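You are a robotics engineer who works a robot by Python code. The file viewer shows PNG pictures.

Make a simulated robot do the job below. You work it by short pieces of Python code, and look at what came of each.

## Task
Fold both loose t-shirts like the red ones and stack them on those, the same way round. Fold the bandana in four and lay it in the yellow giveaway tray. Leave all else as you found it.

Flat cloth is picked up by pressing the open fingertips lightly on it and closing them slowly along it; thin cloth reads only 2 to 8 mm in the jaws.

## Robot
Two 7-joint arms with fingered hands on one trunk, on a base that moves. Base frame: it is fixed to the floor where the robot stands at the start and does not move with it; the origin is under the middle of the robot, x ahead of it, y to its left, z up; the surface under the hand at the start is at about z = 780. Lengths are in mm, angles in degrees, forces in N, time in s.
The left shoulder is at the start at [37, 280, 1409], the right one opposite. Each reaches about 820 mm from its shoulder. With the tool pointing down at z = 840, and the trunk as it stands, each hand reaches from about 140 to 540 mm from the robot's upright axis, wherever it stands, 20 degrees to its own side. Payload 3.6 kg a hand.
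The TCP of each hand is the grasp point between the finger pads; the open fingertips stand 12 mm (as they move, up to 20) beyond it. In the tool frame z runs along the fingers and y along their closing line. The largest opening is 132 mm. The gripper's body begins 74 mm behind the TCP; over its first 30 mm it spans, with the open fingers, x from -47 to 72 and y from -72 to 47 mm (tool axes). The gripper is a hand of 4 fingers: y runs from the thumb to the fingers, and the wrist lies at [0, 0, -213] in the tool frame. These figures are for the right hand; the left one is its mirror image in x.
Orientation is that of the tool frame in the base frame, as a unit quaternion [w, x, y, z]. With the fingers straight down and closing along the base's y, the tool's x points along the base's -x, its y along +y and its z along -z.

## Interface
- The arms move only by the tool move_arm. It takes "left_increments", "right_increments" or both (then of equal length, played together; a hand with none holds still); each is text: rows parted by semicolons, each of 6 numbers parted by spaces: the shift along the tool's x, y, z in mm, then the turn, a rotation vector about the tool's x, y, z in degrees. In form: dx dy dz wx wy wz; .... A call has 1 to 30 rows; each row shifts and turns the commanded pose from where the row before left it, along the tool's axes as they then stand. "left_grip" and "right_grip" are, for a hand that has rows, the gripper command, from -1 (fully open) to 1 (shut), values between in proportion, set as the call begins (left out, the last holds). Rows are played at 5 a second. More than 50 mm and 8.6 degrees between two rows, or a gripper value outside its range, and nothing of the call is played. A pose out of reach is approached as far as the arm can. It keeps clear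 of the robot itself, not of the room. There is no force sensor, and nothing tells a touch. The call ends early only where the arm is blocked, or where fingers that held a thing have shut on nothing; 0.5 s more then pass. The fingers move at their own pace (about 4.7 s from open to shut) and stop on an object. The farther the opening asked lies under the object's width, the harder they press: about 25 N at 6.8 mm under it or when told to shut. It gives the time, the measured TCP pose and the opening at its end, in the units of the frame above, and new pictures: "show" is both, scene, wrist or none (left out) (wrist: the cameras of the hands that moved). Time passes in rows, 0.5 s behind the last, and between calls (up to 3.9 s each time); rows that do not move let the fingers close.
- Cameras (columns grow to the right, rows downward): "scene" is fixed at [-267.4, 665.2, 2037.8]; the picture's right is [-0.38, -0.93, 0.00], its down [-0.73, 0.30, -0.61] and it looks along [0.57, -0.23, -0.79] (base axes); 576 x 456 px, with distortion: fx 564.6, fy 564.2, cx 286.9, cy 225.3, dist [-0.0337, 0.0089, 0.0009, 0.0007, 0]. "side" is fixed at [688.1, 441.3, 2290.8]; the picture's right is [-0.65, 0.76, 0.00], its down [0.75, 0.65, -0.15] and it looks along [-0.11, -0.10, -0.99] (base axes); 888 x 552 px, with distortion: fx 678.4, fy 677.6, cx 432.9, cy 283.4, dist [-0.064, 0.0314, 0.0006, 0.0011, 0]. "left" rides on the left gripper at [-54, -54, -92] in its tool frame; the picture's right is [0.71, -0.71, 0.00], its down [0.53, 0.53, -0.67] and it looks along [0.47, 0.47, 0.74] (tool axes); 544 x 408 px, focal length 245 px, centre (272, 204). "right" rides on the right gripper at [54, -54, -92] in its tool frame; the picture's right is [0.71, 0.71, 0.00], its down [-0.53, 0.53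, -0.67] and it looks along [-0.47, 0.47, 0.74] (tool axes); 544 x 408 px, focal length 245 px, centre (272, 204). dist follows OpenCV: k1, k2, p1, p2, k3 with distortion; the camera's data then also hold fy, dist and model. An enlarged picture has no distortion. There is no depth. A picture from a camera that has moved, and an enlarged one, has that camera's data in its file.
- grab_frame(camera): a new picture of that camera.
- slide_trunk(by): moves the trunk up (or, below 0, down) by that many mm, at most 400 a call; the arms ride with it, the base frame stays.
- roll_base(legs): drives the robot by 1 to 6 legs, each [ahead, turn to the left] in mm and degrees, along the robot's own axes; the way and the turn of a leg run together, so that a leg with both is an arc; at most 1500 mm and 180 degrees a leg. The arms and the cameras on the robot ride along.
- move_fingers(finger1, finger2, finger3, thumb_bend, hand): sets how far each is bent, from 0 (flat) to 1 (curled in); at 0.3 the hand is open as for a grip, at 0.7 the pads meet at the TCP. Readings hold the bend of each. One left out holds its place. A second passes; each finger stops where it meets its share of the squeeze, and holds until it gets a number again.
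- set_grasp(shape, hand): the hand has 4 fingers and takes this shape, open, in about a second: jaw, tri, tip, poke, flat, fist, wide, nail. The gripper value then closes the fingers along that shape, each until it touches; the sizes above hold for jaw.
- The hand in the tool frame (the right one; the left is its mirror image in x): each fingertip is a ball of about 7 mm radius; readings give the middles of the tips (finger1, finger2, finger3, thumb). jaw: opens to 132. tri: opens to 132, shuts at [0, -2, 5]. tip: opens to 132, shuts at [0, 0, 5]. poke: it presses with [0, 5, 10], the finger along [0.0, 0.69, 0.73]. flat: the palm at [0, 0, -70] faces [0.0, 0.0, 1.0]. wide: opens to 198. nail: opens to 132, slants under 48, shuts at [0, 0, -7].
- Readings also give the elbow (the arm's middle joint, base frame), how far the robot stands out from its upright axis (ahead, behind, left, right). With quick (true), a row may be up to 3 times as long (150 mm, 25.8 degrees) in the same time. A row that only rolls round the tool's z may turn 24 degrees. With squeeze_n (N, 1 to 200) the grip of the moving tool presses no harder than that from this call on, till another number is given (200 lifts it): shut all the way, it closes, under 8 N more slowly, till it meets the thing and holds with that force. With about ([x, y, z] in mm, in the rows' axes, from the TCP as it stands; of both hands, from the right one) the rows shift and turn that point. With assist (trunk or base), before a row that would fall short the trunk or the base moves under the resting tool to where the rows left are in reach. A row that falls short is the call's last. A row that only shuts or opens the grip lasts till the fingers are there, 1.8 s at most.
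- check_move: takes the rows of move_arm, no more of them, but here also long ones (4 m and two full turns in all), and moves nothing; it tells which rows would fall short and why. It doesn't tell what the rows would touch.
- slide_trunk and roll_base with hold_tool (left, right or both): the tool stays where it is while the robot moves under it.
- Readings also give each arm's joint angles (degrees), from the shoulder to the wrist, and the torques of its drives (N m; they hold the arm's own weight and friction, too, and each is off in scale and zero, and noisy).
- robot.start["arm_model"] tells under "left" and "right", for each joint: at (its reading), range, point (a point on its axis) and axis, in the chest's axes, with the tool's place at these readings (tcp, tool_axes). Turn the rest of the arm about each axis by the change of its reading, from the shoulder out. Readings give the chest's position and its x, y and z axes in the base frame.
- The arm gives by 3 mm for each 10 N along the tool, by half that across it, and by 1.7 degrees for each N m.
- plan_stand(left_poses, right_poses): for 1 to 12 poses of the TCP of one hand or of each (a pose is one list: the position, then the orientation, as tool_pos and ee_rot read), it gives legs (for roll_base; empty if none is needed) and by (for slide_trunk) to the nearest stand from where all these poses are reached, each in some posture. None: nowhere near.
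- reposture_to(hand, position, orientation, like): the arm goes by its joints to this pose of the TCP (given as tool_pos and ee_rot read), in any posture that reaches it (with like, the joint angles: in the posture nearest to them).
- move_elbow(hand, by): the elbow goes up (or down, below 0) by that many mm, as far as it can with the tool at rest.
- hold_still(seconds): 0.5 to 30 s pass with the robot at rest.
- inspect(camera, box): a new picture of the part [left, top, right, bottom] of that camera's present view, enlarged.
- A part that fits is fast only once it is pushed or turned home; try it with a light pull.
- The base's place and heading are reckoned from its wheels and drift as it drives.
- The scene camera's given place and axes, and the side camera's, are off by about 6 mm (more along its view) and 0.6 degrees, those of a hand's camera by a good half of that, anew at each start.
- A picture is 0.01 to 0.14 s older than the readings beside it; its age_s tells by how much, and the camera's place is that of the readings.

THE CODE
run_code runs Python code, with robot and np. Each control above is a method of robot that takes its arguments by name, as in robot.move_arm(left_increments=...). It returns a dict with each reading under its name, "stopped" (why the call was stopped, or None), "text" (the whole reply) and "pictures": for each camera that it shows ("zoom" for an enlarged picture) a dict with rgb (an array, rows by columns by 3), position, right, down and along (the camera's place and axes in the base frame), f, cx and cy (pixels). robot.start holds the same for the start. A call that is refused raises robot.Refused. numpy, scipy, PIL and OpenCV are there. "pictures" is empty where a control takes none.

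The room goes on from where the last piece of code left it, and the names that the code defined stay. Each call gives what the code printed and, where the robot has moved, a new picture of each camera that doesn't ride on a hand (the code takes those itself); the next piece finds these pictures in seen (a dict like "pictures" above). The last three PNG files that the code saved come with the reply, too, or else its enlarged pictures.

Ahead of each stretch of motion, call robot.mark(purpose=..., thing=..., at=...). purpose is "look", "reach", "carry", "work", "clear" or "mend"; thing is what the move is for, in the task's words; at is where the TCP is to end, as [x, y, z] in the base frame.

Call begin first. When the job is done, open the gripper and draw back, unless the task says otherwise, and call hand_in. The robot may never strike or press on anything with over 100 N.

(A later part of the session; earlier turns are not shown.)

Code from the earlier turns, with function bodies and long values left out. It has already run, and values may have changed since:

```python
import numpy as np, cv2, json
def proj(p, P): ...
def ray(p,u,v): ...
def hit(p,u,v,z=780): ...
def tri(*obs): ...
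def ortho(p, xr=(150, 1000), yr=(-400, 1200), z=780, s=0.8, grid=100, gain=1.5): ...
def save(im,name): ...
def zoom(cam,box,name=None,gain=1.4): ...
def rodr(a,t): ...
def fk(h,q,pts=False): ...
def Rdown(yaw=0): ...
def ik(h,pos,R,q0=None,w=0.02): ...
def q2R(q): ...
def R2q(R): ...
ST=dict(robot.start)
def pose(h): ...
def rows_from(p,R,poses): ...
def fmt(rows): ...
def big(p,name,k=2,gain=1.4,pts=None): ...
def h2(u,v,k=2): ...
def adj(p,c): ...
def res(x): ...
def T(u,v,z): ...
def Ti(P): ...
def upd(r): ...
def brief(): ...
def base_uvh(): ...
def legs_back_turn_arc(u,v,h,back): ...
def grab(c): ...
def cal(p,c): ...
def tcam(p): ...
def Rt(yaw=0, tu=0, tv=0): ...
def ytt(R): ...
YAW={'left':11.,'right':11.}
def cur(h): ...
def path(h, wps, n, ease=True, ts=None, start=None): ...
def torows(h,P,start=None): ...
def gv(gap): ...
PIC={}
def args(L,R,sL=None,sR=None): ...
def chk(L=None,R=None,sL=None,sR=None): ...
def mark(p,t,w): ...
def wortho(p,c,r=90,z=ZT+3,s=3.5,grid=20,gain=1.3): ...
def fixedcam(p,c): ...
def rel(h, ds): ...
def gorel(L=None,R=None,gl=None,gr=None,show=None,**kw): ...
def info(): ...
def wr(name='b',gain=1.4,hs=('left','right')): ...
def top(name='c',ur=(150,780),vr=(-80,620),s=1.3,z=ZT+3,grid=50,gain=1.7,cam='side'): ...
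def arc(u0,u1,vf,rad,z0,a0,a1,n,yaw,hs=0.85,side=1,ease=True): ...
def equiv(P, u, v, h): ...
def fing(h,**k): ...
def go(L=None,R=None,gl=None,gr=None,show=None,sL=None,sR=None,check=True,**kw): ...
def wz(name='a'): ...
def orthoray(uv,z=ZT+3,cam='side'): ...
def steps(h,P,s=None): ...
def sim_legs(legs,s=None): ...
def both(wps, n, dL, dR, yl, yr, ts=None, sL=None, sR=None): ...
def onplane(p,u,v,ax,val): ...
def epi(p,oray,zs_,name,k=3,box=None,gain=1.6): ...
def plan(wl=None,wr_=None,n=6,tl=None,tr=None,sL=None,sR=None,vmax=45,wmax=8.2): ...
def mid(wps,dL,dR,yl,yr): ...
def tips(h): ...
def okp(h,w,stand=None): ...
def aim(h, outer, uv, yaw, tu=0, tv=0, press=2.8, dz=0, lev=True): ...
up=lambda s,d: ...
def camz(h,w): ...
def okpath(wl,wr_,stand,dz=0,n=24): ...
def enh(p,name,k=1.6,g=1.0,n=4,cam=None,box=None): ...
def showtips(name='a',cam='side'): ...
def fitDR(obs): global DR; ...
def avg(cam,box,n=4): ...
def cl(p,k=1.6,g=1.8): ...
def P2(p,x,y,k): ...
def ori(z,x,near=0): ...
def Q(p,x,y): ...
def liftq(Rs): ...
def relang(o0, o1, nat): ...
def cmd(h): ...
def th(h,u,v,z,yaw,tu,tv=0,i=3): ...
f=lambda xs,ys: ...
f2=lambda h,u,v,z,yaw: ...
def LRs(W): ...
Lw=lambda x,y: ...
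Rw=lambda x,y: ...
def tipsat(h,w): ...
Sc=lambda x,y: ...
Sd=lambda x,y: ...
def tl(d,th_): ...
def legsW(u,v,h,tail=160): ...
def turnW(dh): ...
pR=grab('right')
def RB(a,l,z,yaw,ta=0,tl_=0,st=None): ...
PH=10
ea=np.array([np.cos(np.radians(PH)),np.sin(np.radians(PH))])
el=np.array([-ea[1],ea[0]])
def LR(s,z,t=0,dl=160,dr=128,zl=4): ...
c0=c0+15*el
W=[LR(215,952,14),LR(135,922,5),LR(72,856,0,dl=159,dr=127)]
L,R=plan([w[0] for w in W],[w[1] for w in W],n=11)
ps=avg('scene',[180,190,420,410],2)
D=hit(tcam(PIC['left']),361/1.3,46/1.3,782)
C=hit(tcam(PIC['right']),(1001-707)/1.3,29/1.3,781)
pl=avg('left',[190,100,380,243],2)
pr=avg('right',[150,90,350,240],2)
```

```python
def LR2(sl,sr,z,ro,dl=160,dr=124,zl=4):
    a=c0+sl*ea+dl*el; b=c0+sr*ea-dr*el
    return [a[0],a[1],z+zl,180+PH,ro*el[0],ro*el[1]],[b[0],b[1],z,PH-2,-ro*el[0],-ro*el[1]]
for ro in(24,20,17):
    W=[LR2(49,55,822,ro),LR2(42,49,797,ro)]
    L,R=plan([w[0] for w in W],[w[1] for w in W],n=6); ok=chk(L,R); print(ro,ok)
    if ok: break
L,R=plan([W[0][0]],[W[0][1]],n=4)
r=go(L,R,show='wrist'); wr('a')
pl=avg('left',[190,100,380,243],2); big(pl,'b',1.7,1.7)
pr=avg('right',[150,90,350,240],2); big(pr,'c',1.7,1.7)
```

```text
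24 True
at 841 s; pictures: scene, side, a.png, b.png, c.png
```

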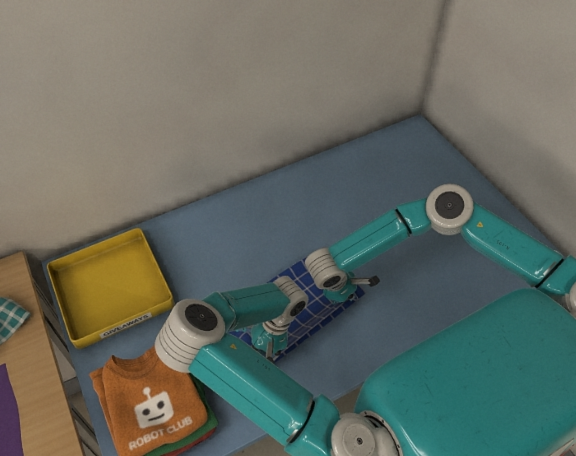

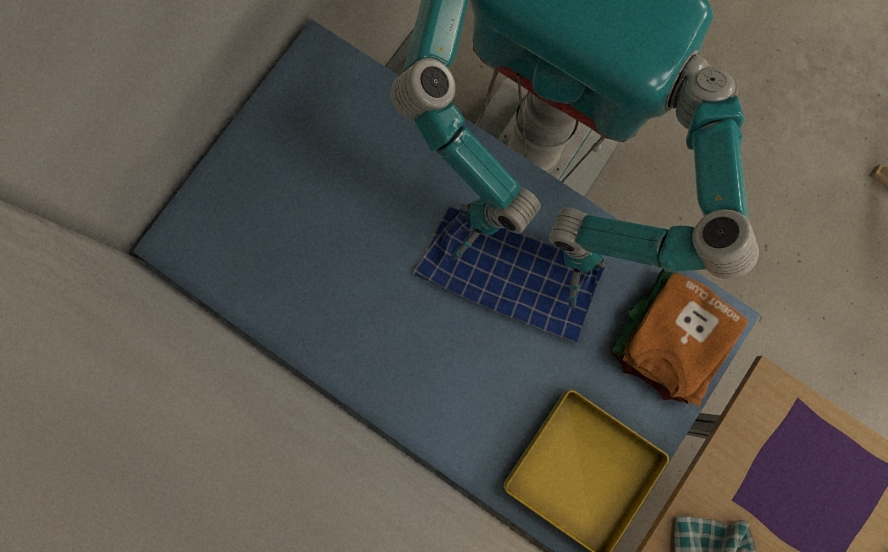

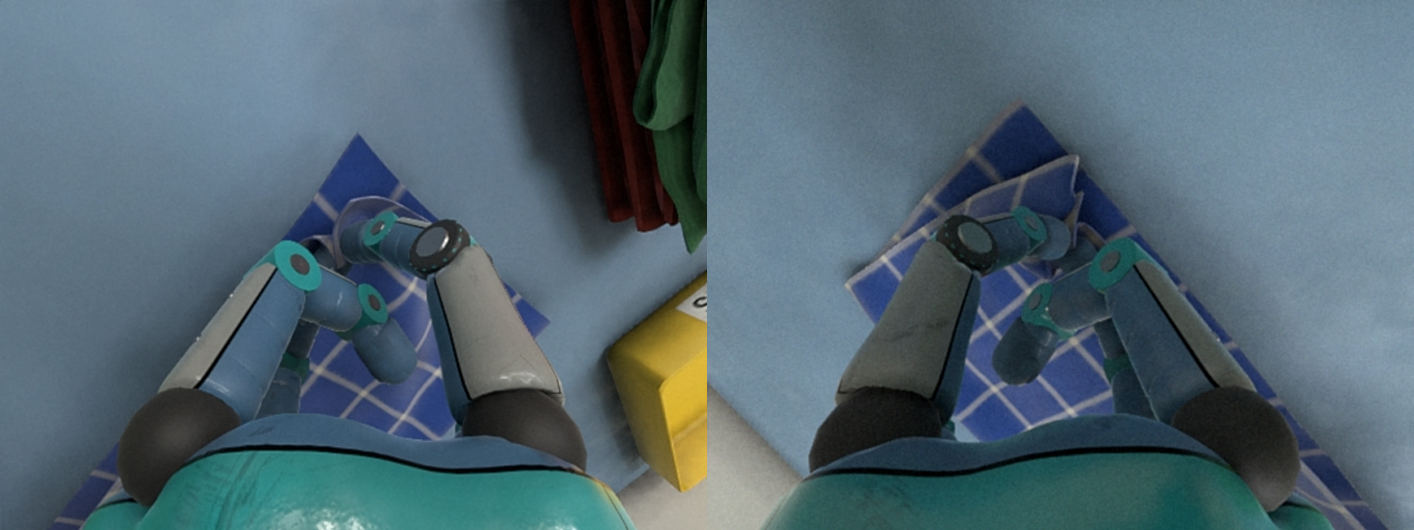

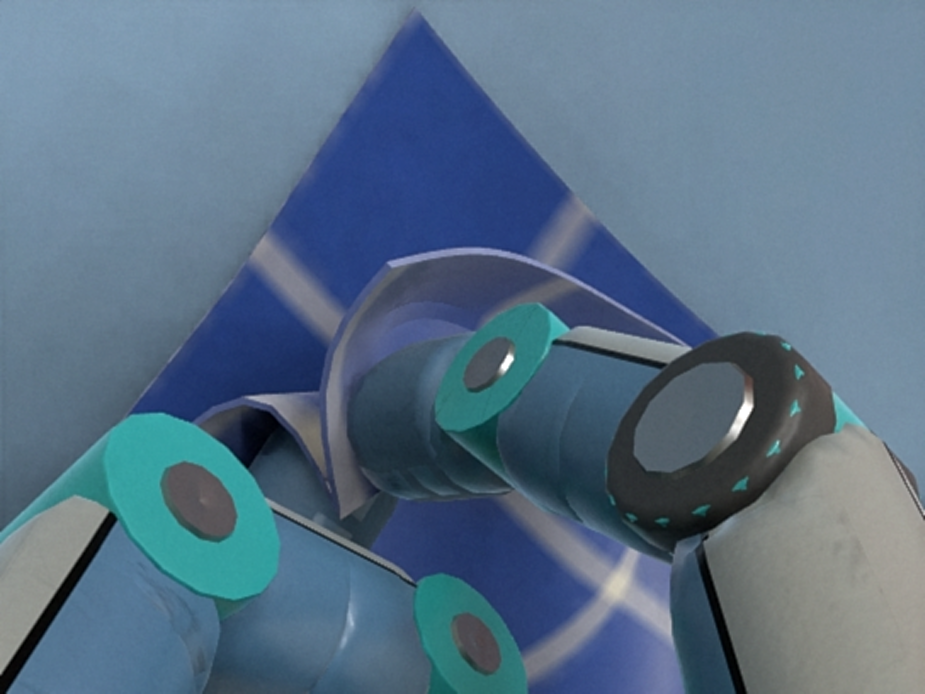

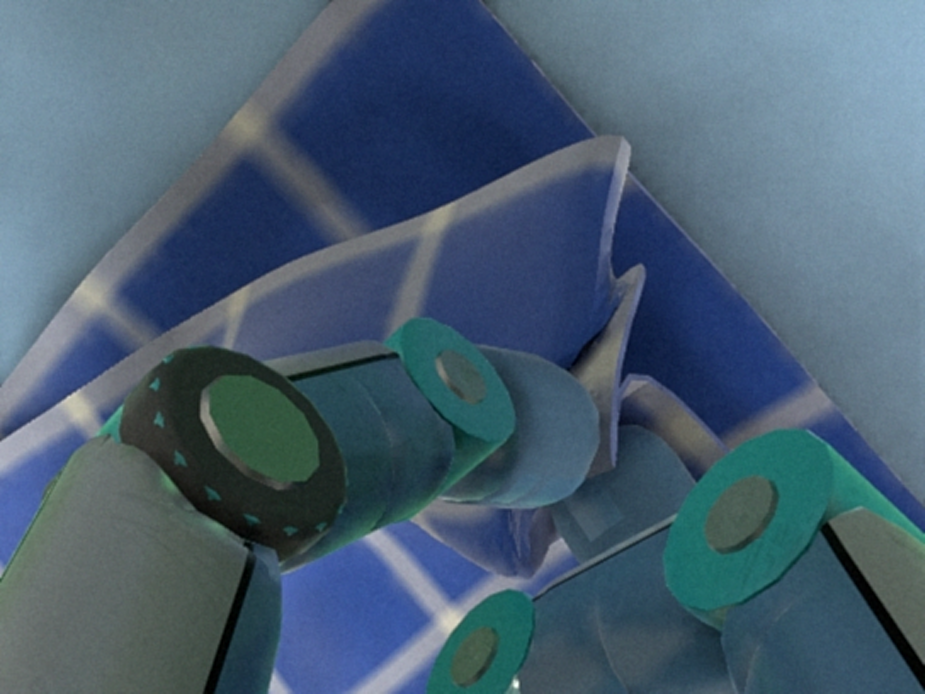

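```python
wl,wr_=LR2(43,49,812,24,dl=160,dr=125); wl[2]=806
L,R=plan([wl],[wr_],n=2)
r=go(L,R)
mark('clear','bandana',wr_)
fing('right',finger2=0.6,thumb_bend=0.6)
fing('left',finger2=0.6,thumb_bend=0.6)
PIC['left']=grab('left'); PIC['right']=grab('right'); wr('a')
pl=avg('left',[190,70,380,213],2); big(pl,'b',1.7,1.7)
pr=avg('right',[150,60,350,210],2); big(pr,'c',1.7,1.7)
```

```text
right [1.0, 0.6, 0.01, 0.6] [[-17.0, 0.0, -37.5], [0.0, 22.7, 4.8], [-98.3, -0.5, -10.5], [-0.4, -20.2, 2.6]]
left [1.0, 0.6, 0.01, 0.59] [[17.6, -0.7, -38.9], [0.0, 22.6, 5.1], [97.5, 0.2, -11.7], [-0.8, -22.1, 4.3]]
at 844 s; pictures: scene, side, a.png, b.png, c.png
```

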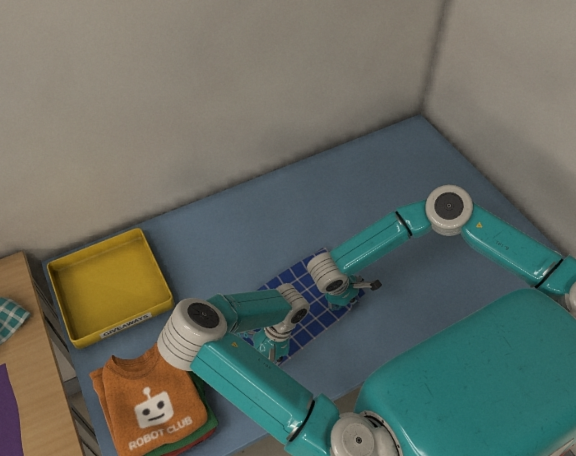

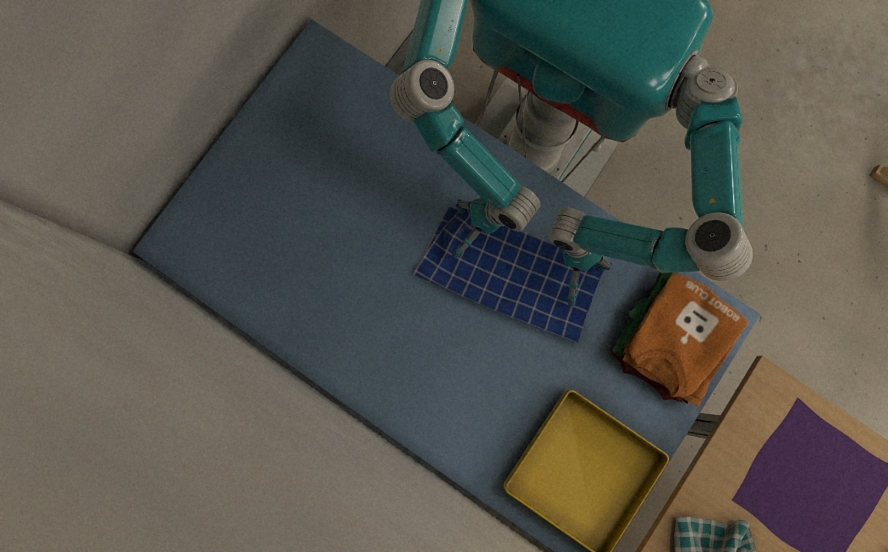

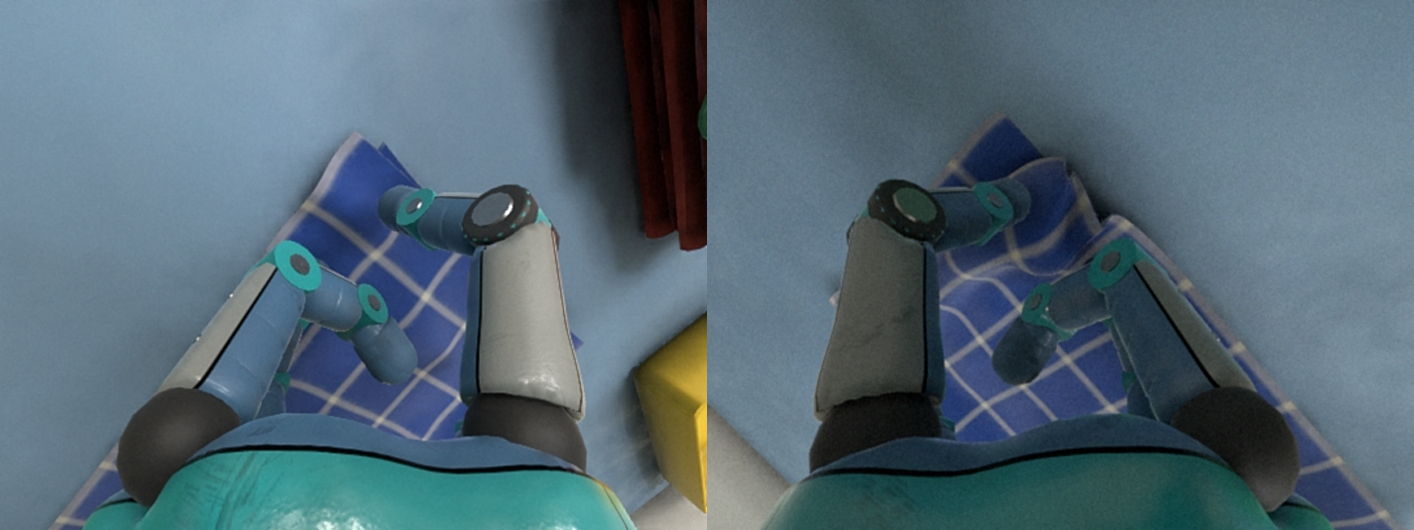

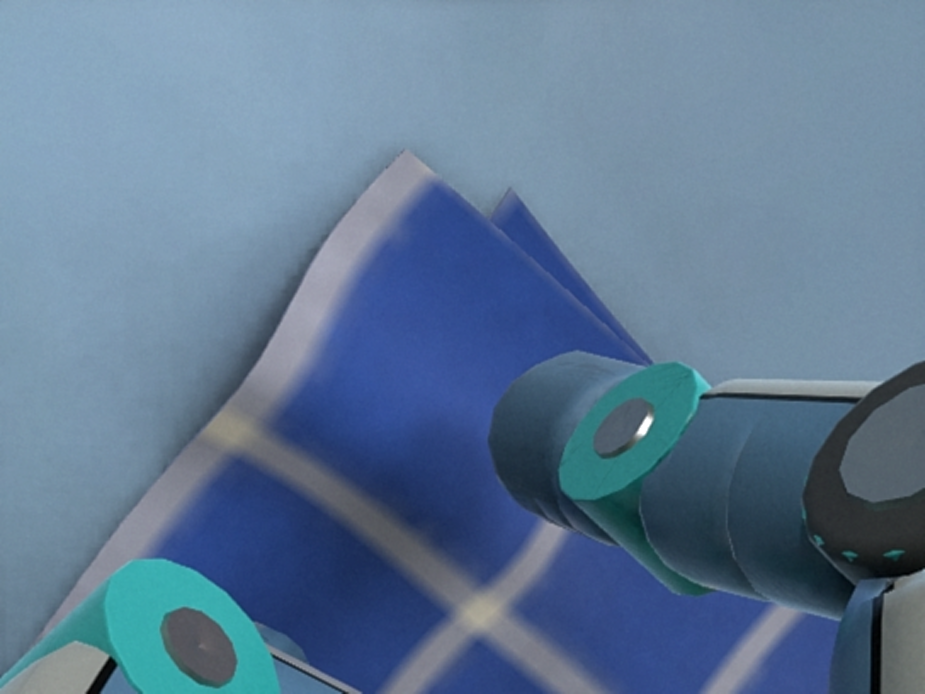

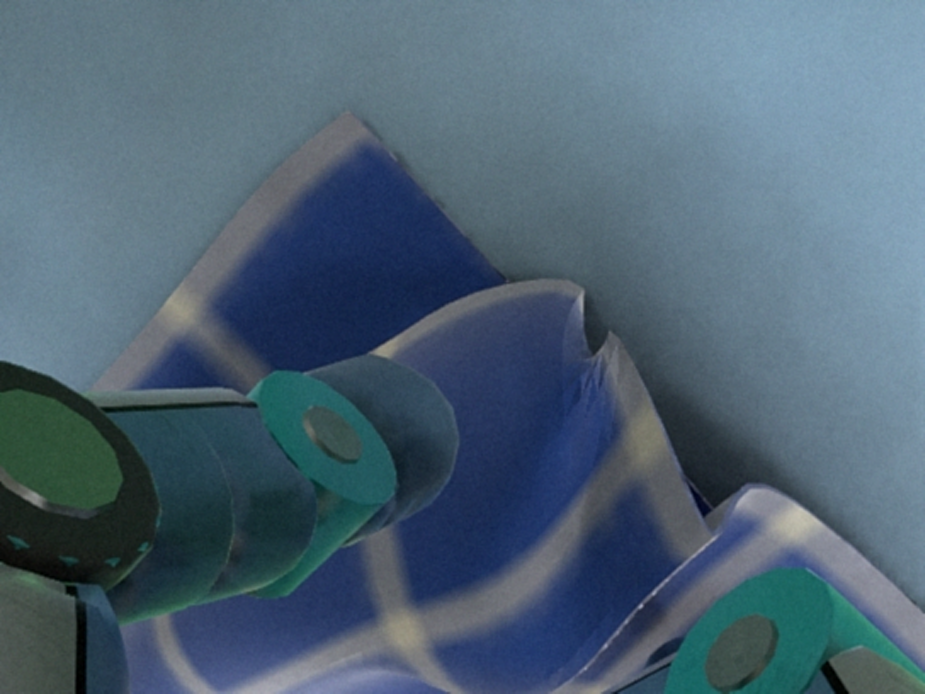

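```python
wl=[345,400,985,190,0,0]; wr_=[450,200,985,10,0,0]
a=list(cur('left')); b=list(cur('right'))
L,R=plan([[a[0],a[1]-14,a[2]+45,190,-3,18],wl],[[b[0],b[1]+12,b[2]+45,8,3,-18],wr_],n=7)
mark('clear','bandana',wl)
r=go(L,R,show='wrist'); wr('a')
im=top('b',ur=(200,650),vr=(80,600),s=1.7,grid=50)
big(pR,'c',2,1.3)
print(robot.start['stands out'])
```

```text
[560.0, 250.0, 500.0, 360.0]
at 846 s; pictures: scene, side, a.png, b.png, c.png
```

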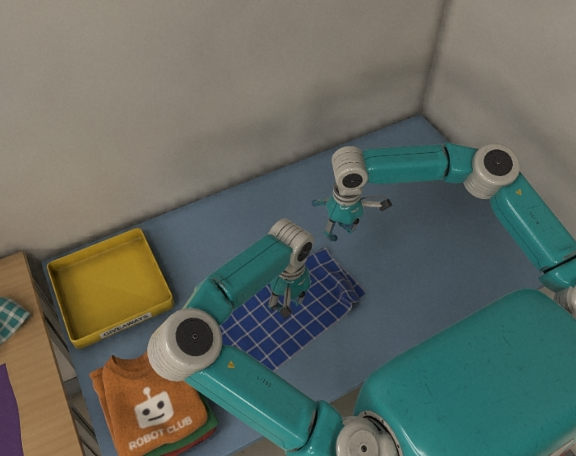

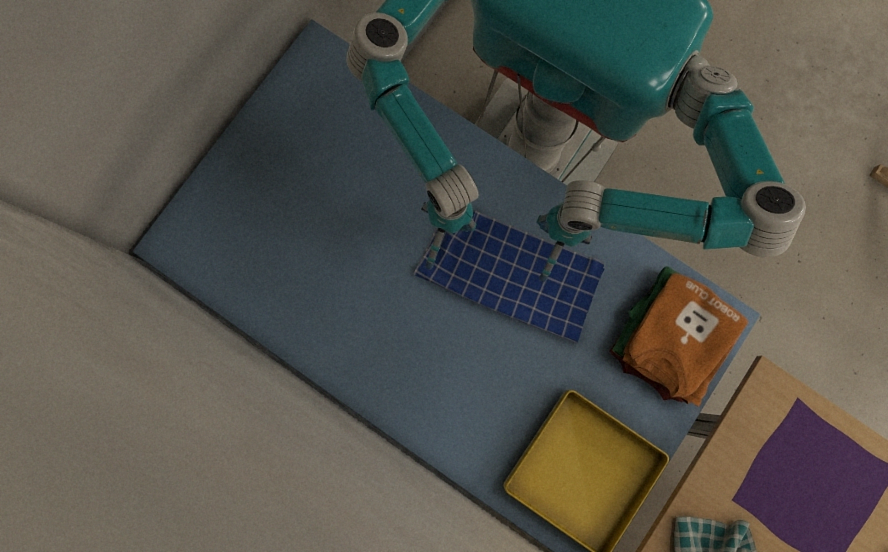

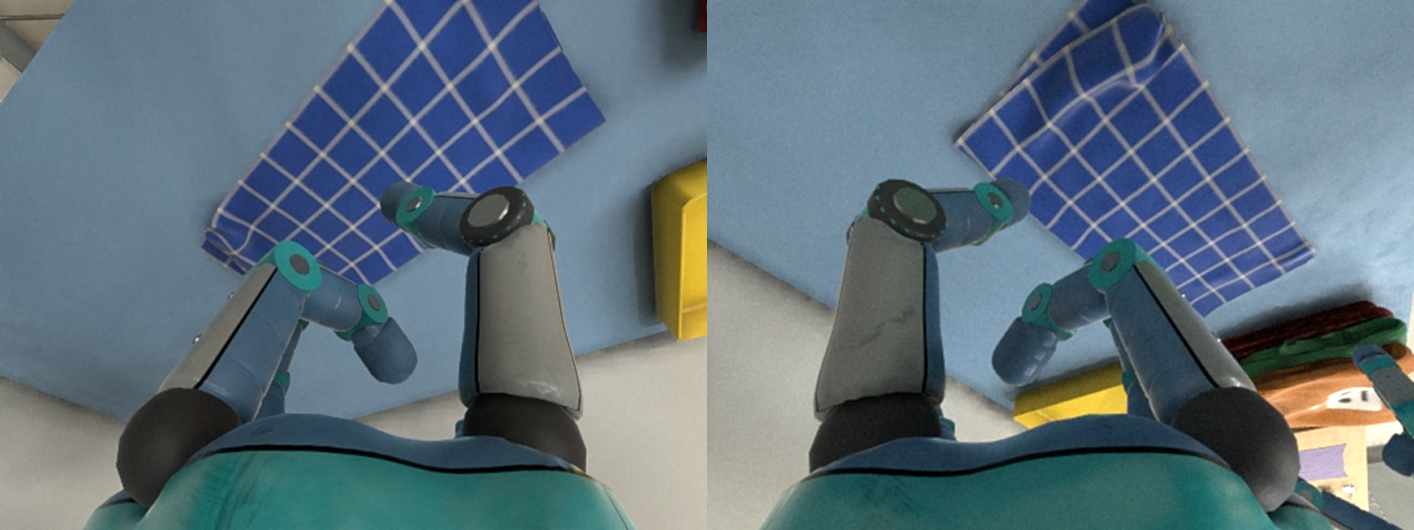

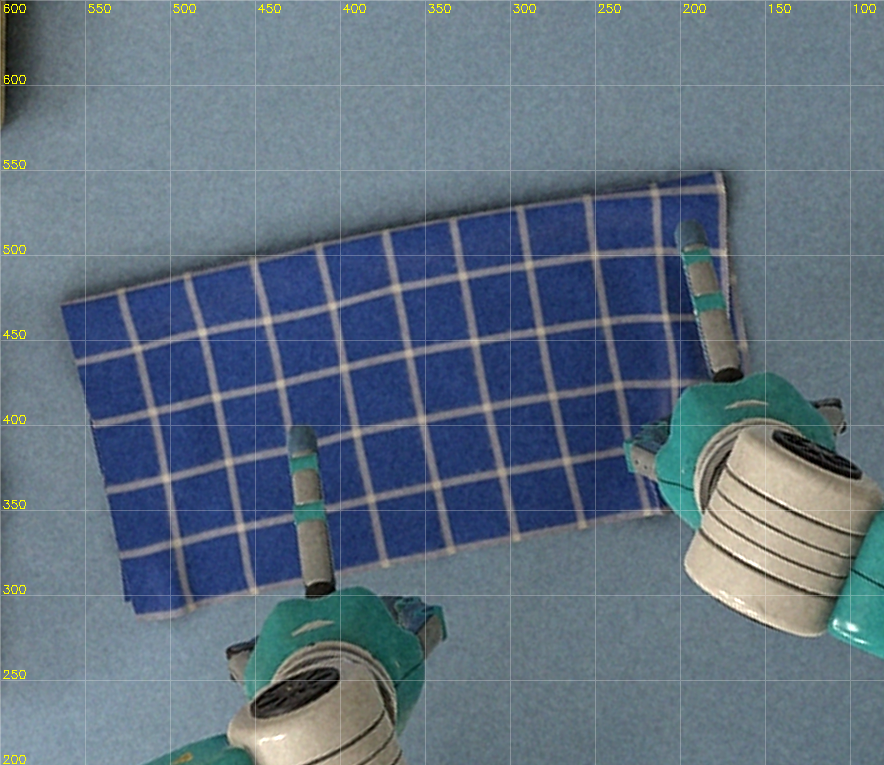

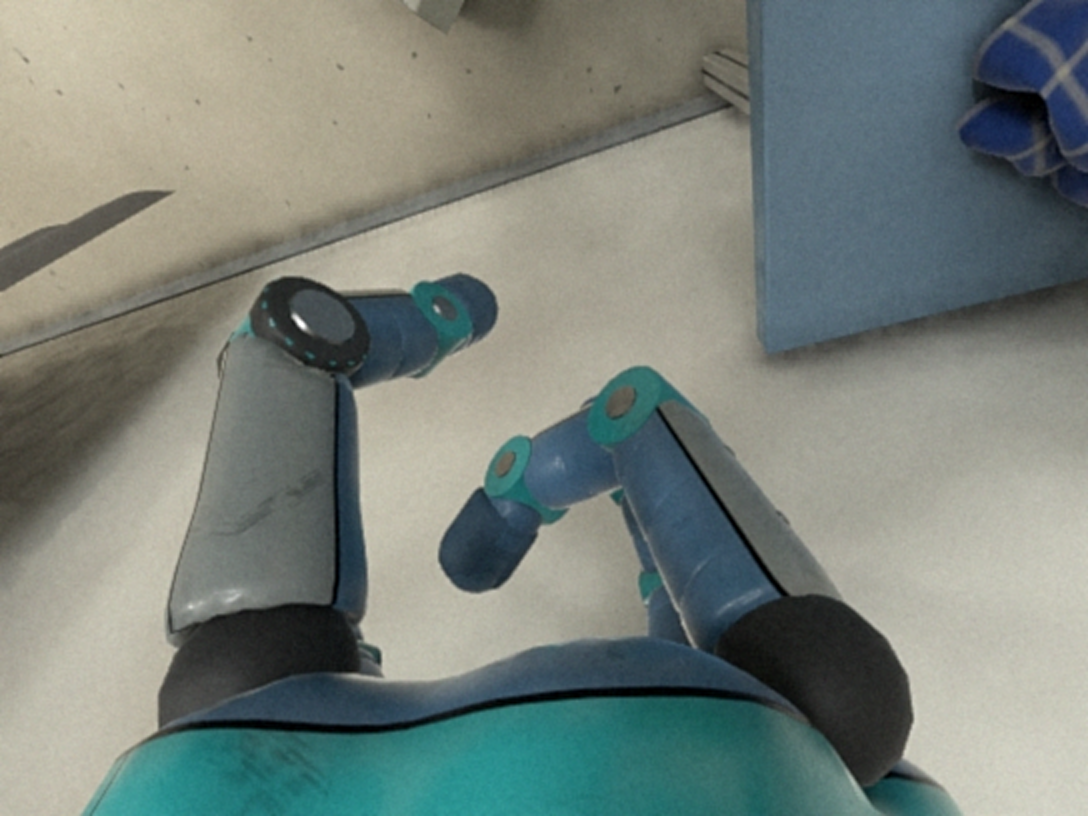

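```python
p=tcam(pR)
print('leg',hit(p,703/2,57/2,0),hit(p,703/2,85/2,0),hit(p,717/2,48/2,0))
for z in(20,80,150):
    X=hit(p,445/2,28/2,z); d=X[:2]-[-46.1,183.15]; h=np.radians(-56.19); print(z,X.round(0),'a,l',(d@[np.cos(h),np.sin(h)]).round(0),(d@[-np.sin(h),np.cos(h)]).round(0))
pd=avg('side',[480,60,640,210],3); big(pd,'a',1.6,1.8)
im=top('b',ur=(180,900),vr=(520,1000),s=1.4,grid=50,z=830)
ps=avg('scene',[0,200,260,456],2); big(ps,'c',2,1.7)
```

```text
leg [ 308.43 -318.35    0.  ] [ 303.22 -361.54    0.  ] [ 333.61 -313.2     0.  ]
20 [-108. -129.   20.] a,l 225.0 -225.0
80 [ -97. -128.   80.] a,l 230.0 -216.0
150 [ -85. -127.  150.] a,l 236.0 -205.0
at 846 s; pictures: a.png, b.png, c.png
```

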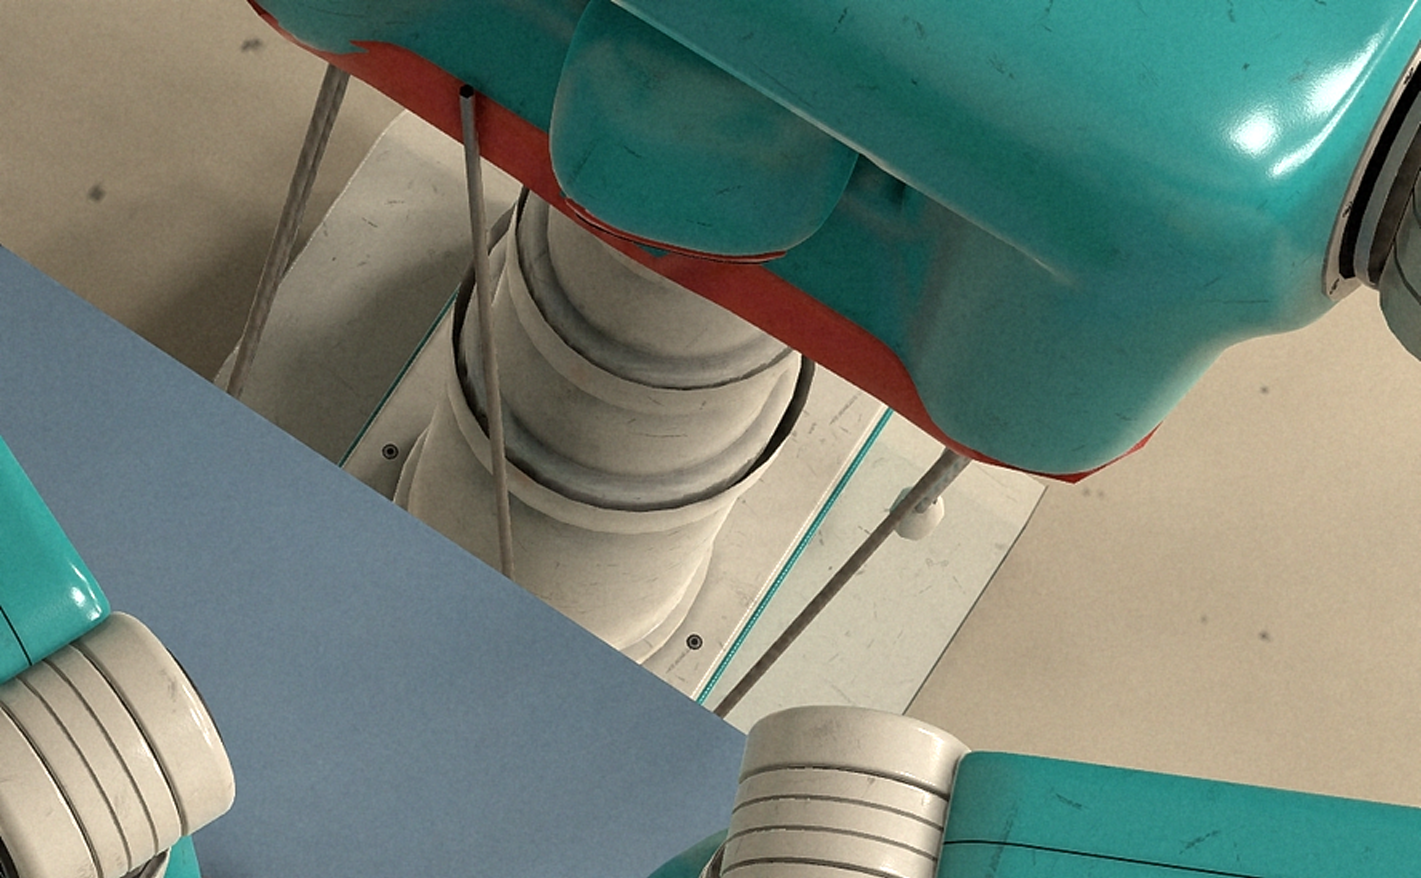

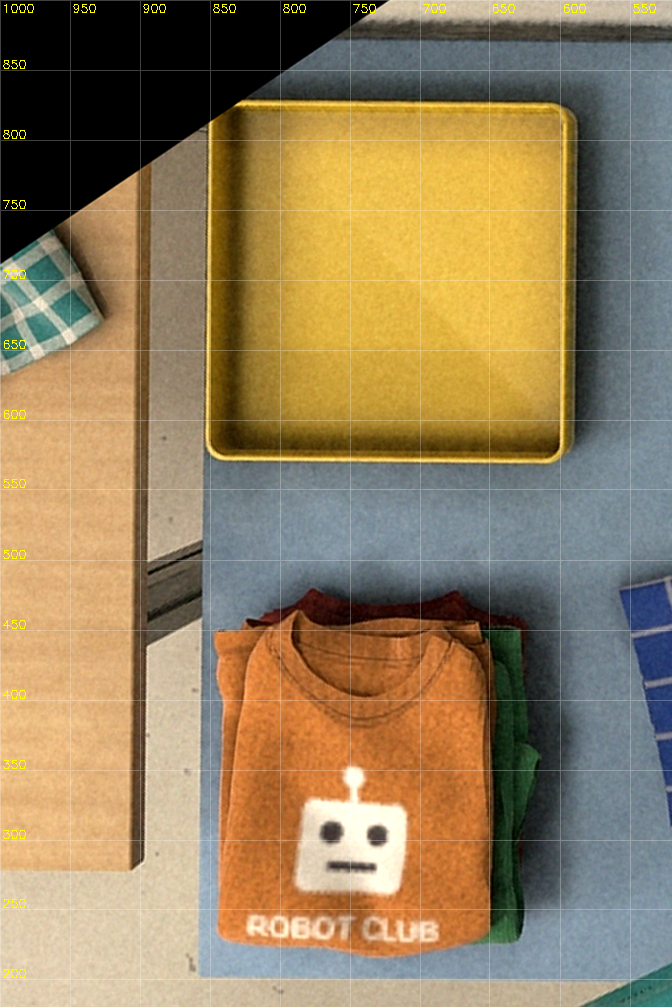

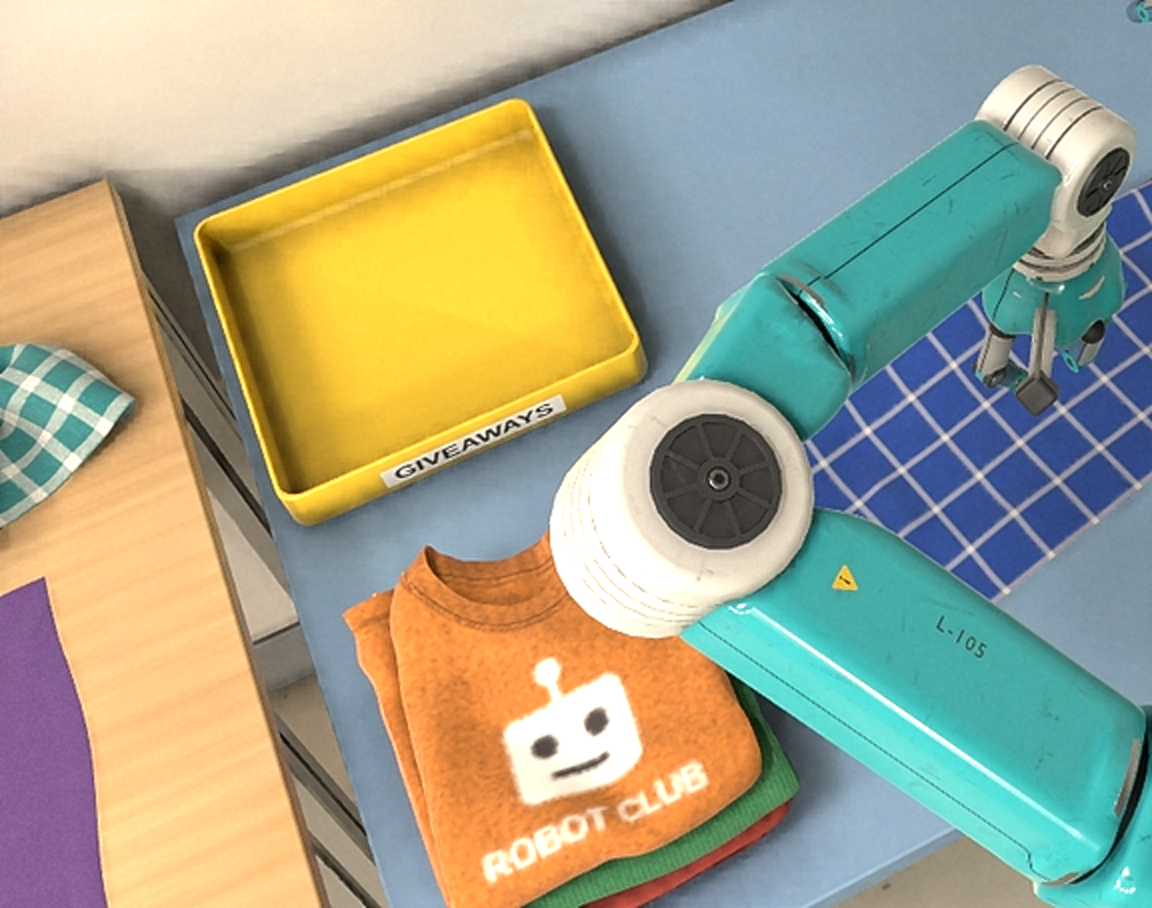

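```python
u0,v0,h0=base_uvh()
for nm,a,b in(('red corner',(1073,483),(290,42)),('cable top',(958,455),(338,68)),('cable at edge',(722,712),(235,392))):
  for z in(600,700,780,850,900,950):
    A=hit(pd,a[0]/1.6,a[1]/1.6,z)-[u0,v0,0]; B=hit(pd,b[0]/1.6,b[1]/1.6,z)-[u0,v0,0]; print(nm,z,A[:2].round(0),B[:2].round(0))
for z in(850,900,950,1000,1050): print('belly',z,(hit(pd,650/1.6,245/1.6,z)-[u0,v0,0])[:2].round(0))
```

```text
red corner 600 [-17. 197.] [   4. -212.]
red corner 700 [ 30. 193.] [  50. -192.]
red corner 780 [ 68. 191.] [  87. -175.]
red corner 850 [101. 188.] [ 119. -160.]
red corner 900 [124. 187.] [ 142. -150.]
red corner 950 [148. 185.] [ 165. -139.]
cable top 600 [  1. 147.] [   3. -187.]
cable top 700 [ 47. 146.] [  49. -168.]
cable top 780 [ 84. 146.] [  85. -152.]
cable top 850 [116. 146.] [ 117. -139.]
cable top 900 [139. 145.] [ 140. -129.]
cable top 950 [162. 145.] [ 163. -119.]
cable at edge 600 [162. 123.] [ 159. -140.]
cable at edge 700 [198. 124.] [ 196. -124.]
cable at edge 780 [227. 125.] [ 225. -110.]
cable at edge 850 [253. 126.] [251. -99.]
cable at edge 900 [271. 126.] [269. -90.]
cable at edge 950 [290. 127.] [287. -82.]
belly 850 [111.   2.]
belly 900 [134.   6.]
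belly 950 [157.  11.]
belly 1000 [180.  16.]
belly 1050 [203.  21.]
at 846 s; pictures: none, as the robot has not moved
```

```python
st=turnW(38); print(st)
def E(ph): a=np.array([np.cos(np.radians(ph)),np.sin(np.radians(ph))]); return a,np.array([-a[1],a[0]])
e1,e2=E(12)
def FD(s,z,t,ph=30,c=(400,400),hw=79):
    a,l=E(ph); p=np.array(c)+s*a
    return [*(p+hw*l),z+4,90+ph,*(t*a)],[*(p-hw*l),z,ph-90,*(t*a)]
for t in(0,6,10):
    gN=aim('left',3,(308,518),192,*(t*e1),press=2.0); gF=aim('right',1,(462,553.5),12,*(t*e1),press=1.0)
    print(t,np.round(gN),np.round(gF),okpath([up(gN,60),gN],[up(gF,60),gF],st))
W=[FD(110,1175,20),FD(20,1080,8),FD(-130,945,0),FD(-20,935,8),FD(70,805,22)]
l1=[400,470,980,165,0,0]; r1=[540,400,980,-15,10,3]
print(okpath([up(gN,60),gN,l1]+[w[0] for w in W],[up(gF,60),gF,r1]+[w[1] for w in W],st,n=30))
```

```text
(np.float64(-40.43877715593198), np.float64(180.59767859352877), np.float64(38.01410562902513))
0 [311. 496. 797. 192.   0.  -0.] [467. 531. 792.  12.   0.  -1.] right row 14, 16, 22 (row 14: the arm is stretched; short by 9.0 mm and 1.0 degrees; the last pose is in reach with
6 [311. 496. 797. 192.   6.   1.] [466. 531. 792.  12.   6.   0.] ok
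10 [310. 496. 797. 192.  10.   2.] [466. 531. 792.  12.  10.   1.] ok
left  row 13, 14, 15, 16, 17 (row 13: the arm would meet the robot's body; short by 21.0 mm and 4.0 degrees; the la
at 846 s; pictures: scene, side
```

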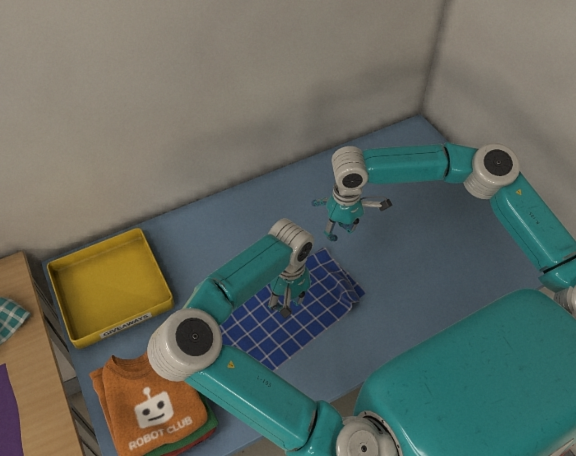

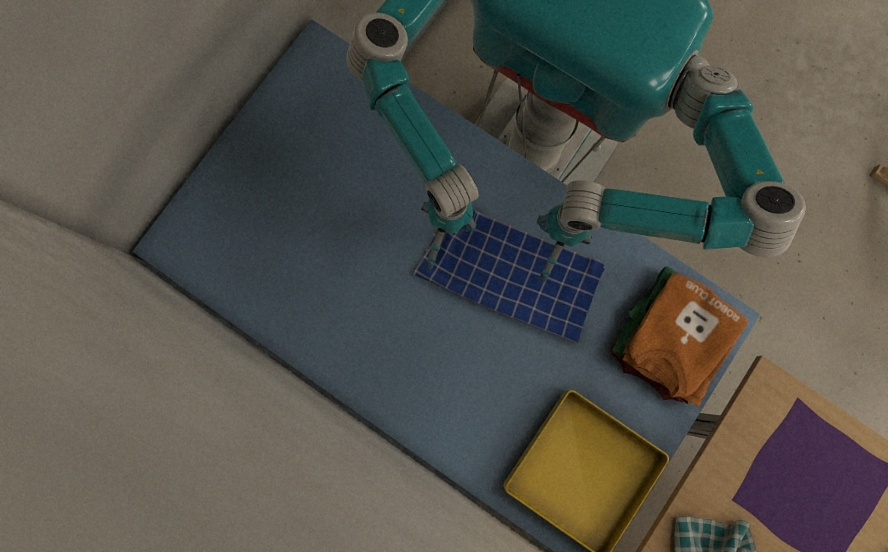

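```python
def FD(s,z,t,ph=32,c=(390,408),hw=79,ro=0):
    a,l=E(ph); p=np.array(c)+s*a
    return [*(p+hw*l),z+4,90+ph,*(t*a-ro*l)],[*(p-hw*l),z,ph-90,*(t*a+0*l)]
for dh in(32,35):
  st=turnW(dh)
  for ro in(0,12):
    t=10
    gN=aim('left',3,(308,518),192,*(t*e1),press=2.0); gF=aim('right',1,(462,553.5),12,*(t*e1),press=1.0)
    W=[FD(110,1175,20,ro=ro),FD(20,1080,8,ro=ro),FD(-130,945,0,ro=ro/2),FD(-20,935,8),FD(70,805,22)]
    l1=[380,480,980,165,8,0]; r1=[520,410,980,-15,12,3]
    print(dh,ro,okpath([up(gN,60),gN,l1]+[w[0] for w in W],[up(gF,60),gF,r1]+[w[1] for w in W],st,n=30))
```

```text
32 0 right row 5, 6, 7, 8 (row 5: the arm would meet the robot's body; short by 27.0 mm and 3.0 degrees; another posture
32 12 right row 5, 6, 7, 8 (row 5: the arm would meet the robot's body; short by 27.0 mm and 3.0 degrees; another posture
35 0 left  row 16 (row 16: the arm would meet the robot's body; short by 9.0 mm and 3.0 degrees; the last pose is in rea | right row 7 (row 7: the arm would meet the robot's body; short by 48.0 mm and 0.0 degrees; another posture of the a
35 12 right row 7 (row 7: the arm would meet the robot's body; short by 48.0 mm and 0.0 degrees; another posture of the a
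at 846 s; pictures: scene, side
```

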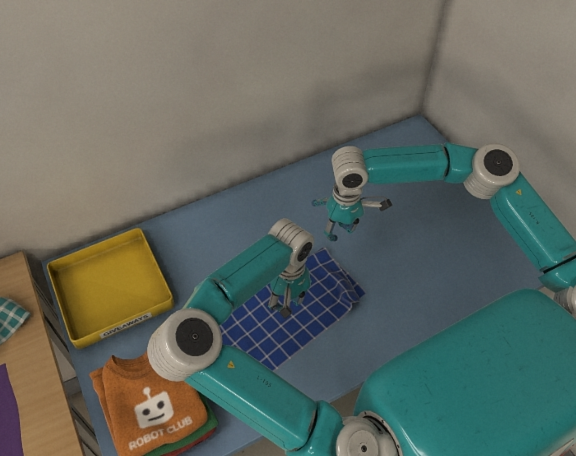

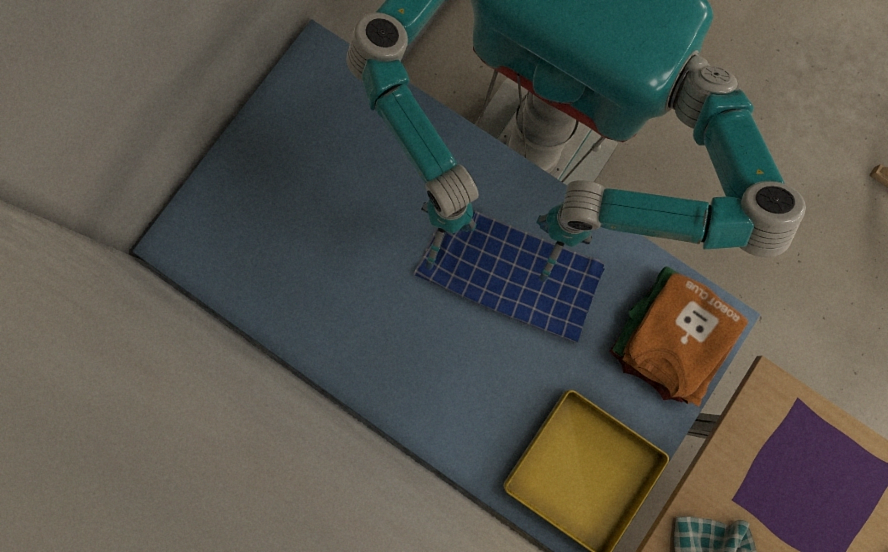

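```python
for dh in(38,40):
  st=turnW(dh)
  for ro in(8,14):
    t=8
    gN=aim('left',3,(308,518),192,*(t*e1),press=2.0); gF=aim('right',1,(462,553.5),12,*(t*e1),press=1.0)
    kw=dict(ph=35,c=(385,412))
    W=[FD(110,1175,20,ro=ro,**kw),FD(20,1080,8,ro=ro,**kw),FD(-130,945,0,ro=ro/2,**kw),FD(-20,935,8,**kw),FD(70,805,22,**kw)]
    l1=[370,490,980,165,8,0]; r1=[515,425,980,-15,12,3]
    print(dh,ro,np.round(W[0][0]),np.round(W[2][0]),np.round(W[-1][0]),okpath([up(gN,60),gN,l1]+[w[0] for w in W],[up(gF,60),gF,r1]+[w[1] for w in W],st,n=30))
```

```text
38 8 [ 430.  540. 1179.  125.   21.    5.] [233. 402. 949. 125.   2.  -3.] [397. 517. 809. 125.  18.  13.] ok
38 14 [ 430.  540. 1179.  125.   24.    0.] [233. 402. 949. 125.   4.  -6.] [397. 517. 809. 125.  18.  13.] ok
40 8 [ 430.  540. 1179.  125.   21.    5.] [233. 402. 949. 125.   2.  -3.] [397. 517. 809. 125.  18.  13.] left  row 16 (row 16: the arm would meet the robot's body; short by 8.0 mm and 2.0 degrees; the last pose is in rea
40 14 [ 430.  540. 1179.  125.   24.    0.] [233. 402. 949. 125.   4.  -6.] [397. 517. 809. 125.  18.  13.] ok
at 846 s; pictures: scene, side
```

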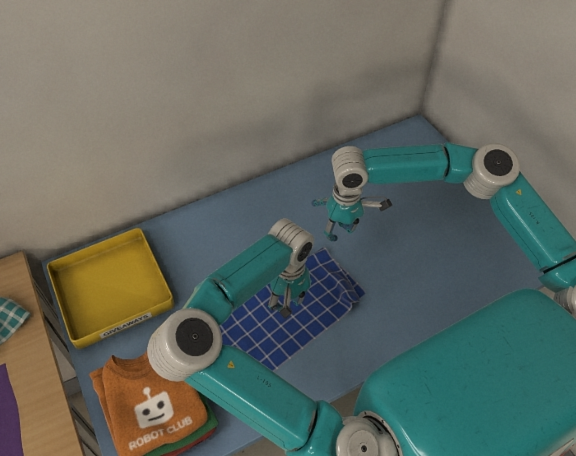

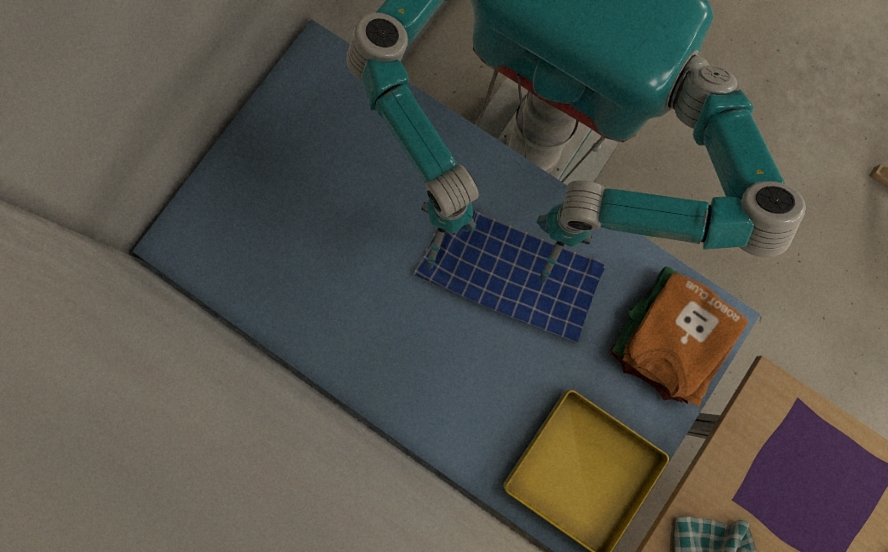

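```python
mark('reach','bandana',[311,496,797])
r=upd(robot.roll_base(legs=[[0,38.5]])); print(r['stopped'],base_uvh(),cur('left'),cur('right'))
YAW['left']=cur('left')[3]; YAW['right']=cur('right')[3]
PIC['left']=grab('left'); PIC['right']=grab('right'); wr('a')
im1=wortho(PIC['left'],(380,500),r=140,s=3,grid=20,gain=1.5); im2=wortho(PIC['right'],(420,500),r=140,s=3,grid=20,gain=1.6)
save(np.hstack([im1,im2]),'b')
im=top('c',ur=(200,650),vr=(80,650),s=1.6,grid=50)
print(ST['left_fingertips'],ST['right_fingertips'])
```

```text
None [-31.93 188.42  38.41] [163.82 579.19 985.   228.52  -0.08   0.21] [369.16 487.14 985.1   48.41   0.11   0.04]
[[17.6, -0.7, -38.9], [0.0, 22.6, 5.1], [97.5, 0.2, -11.7], [1.4, -22.5, 5.0]] [[-17.0, 0.0, -37.5], [0.0, 22.7, 4.8], [-98.3, -0.5, -10.5], [-0.3, -23.9, 5.8]]
at 849 s; pictures: scene, side, a.png, b.png, c.png
```

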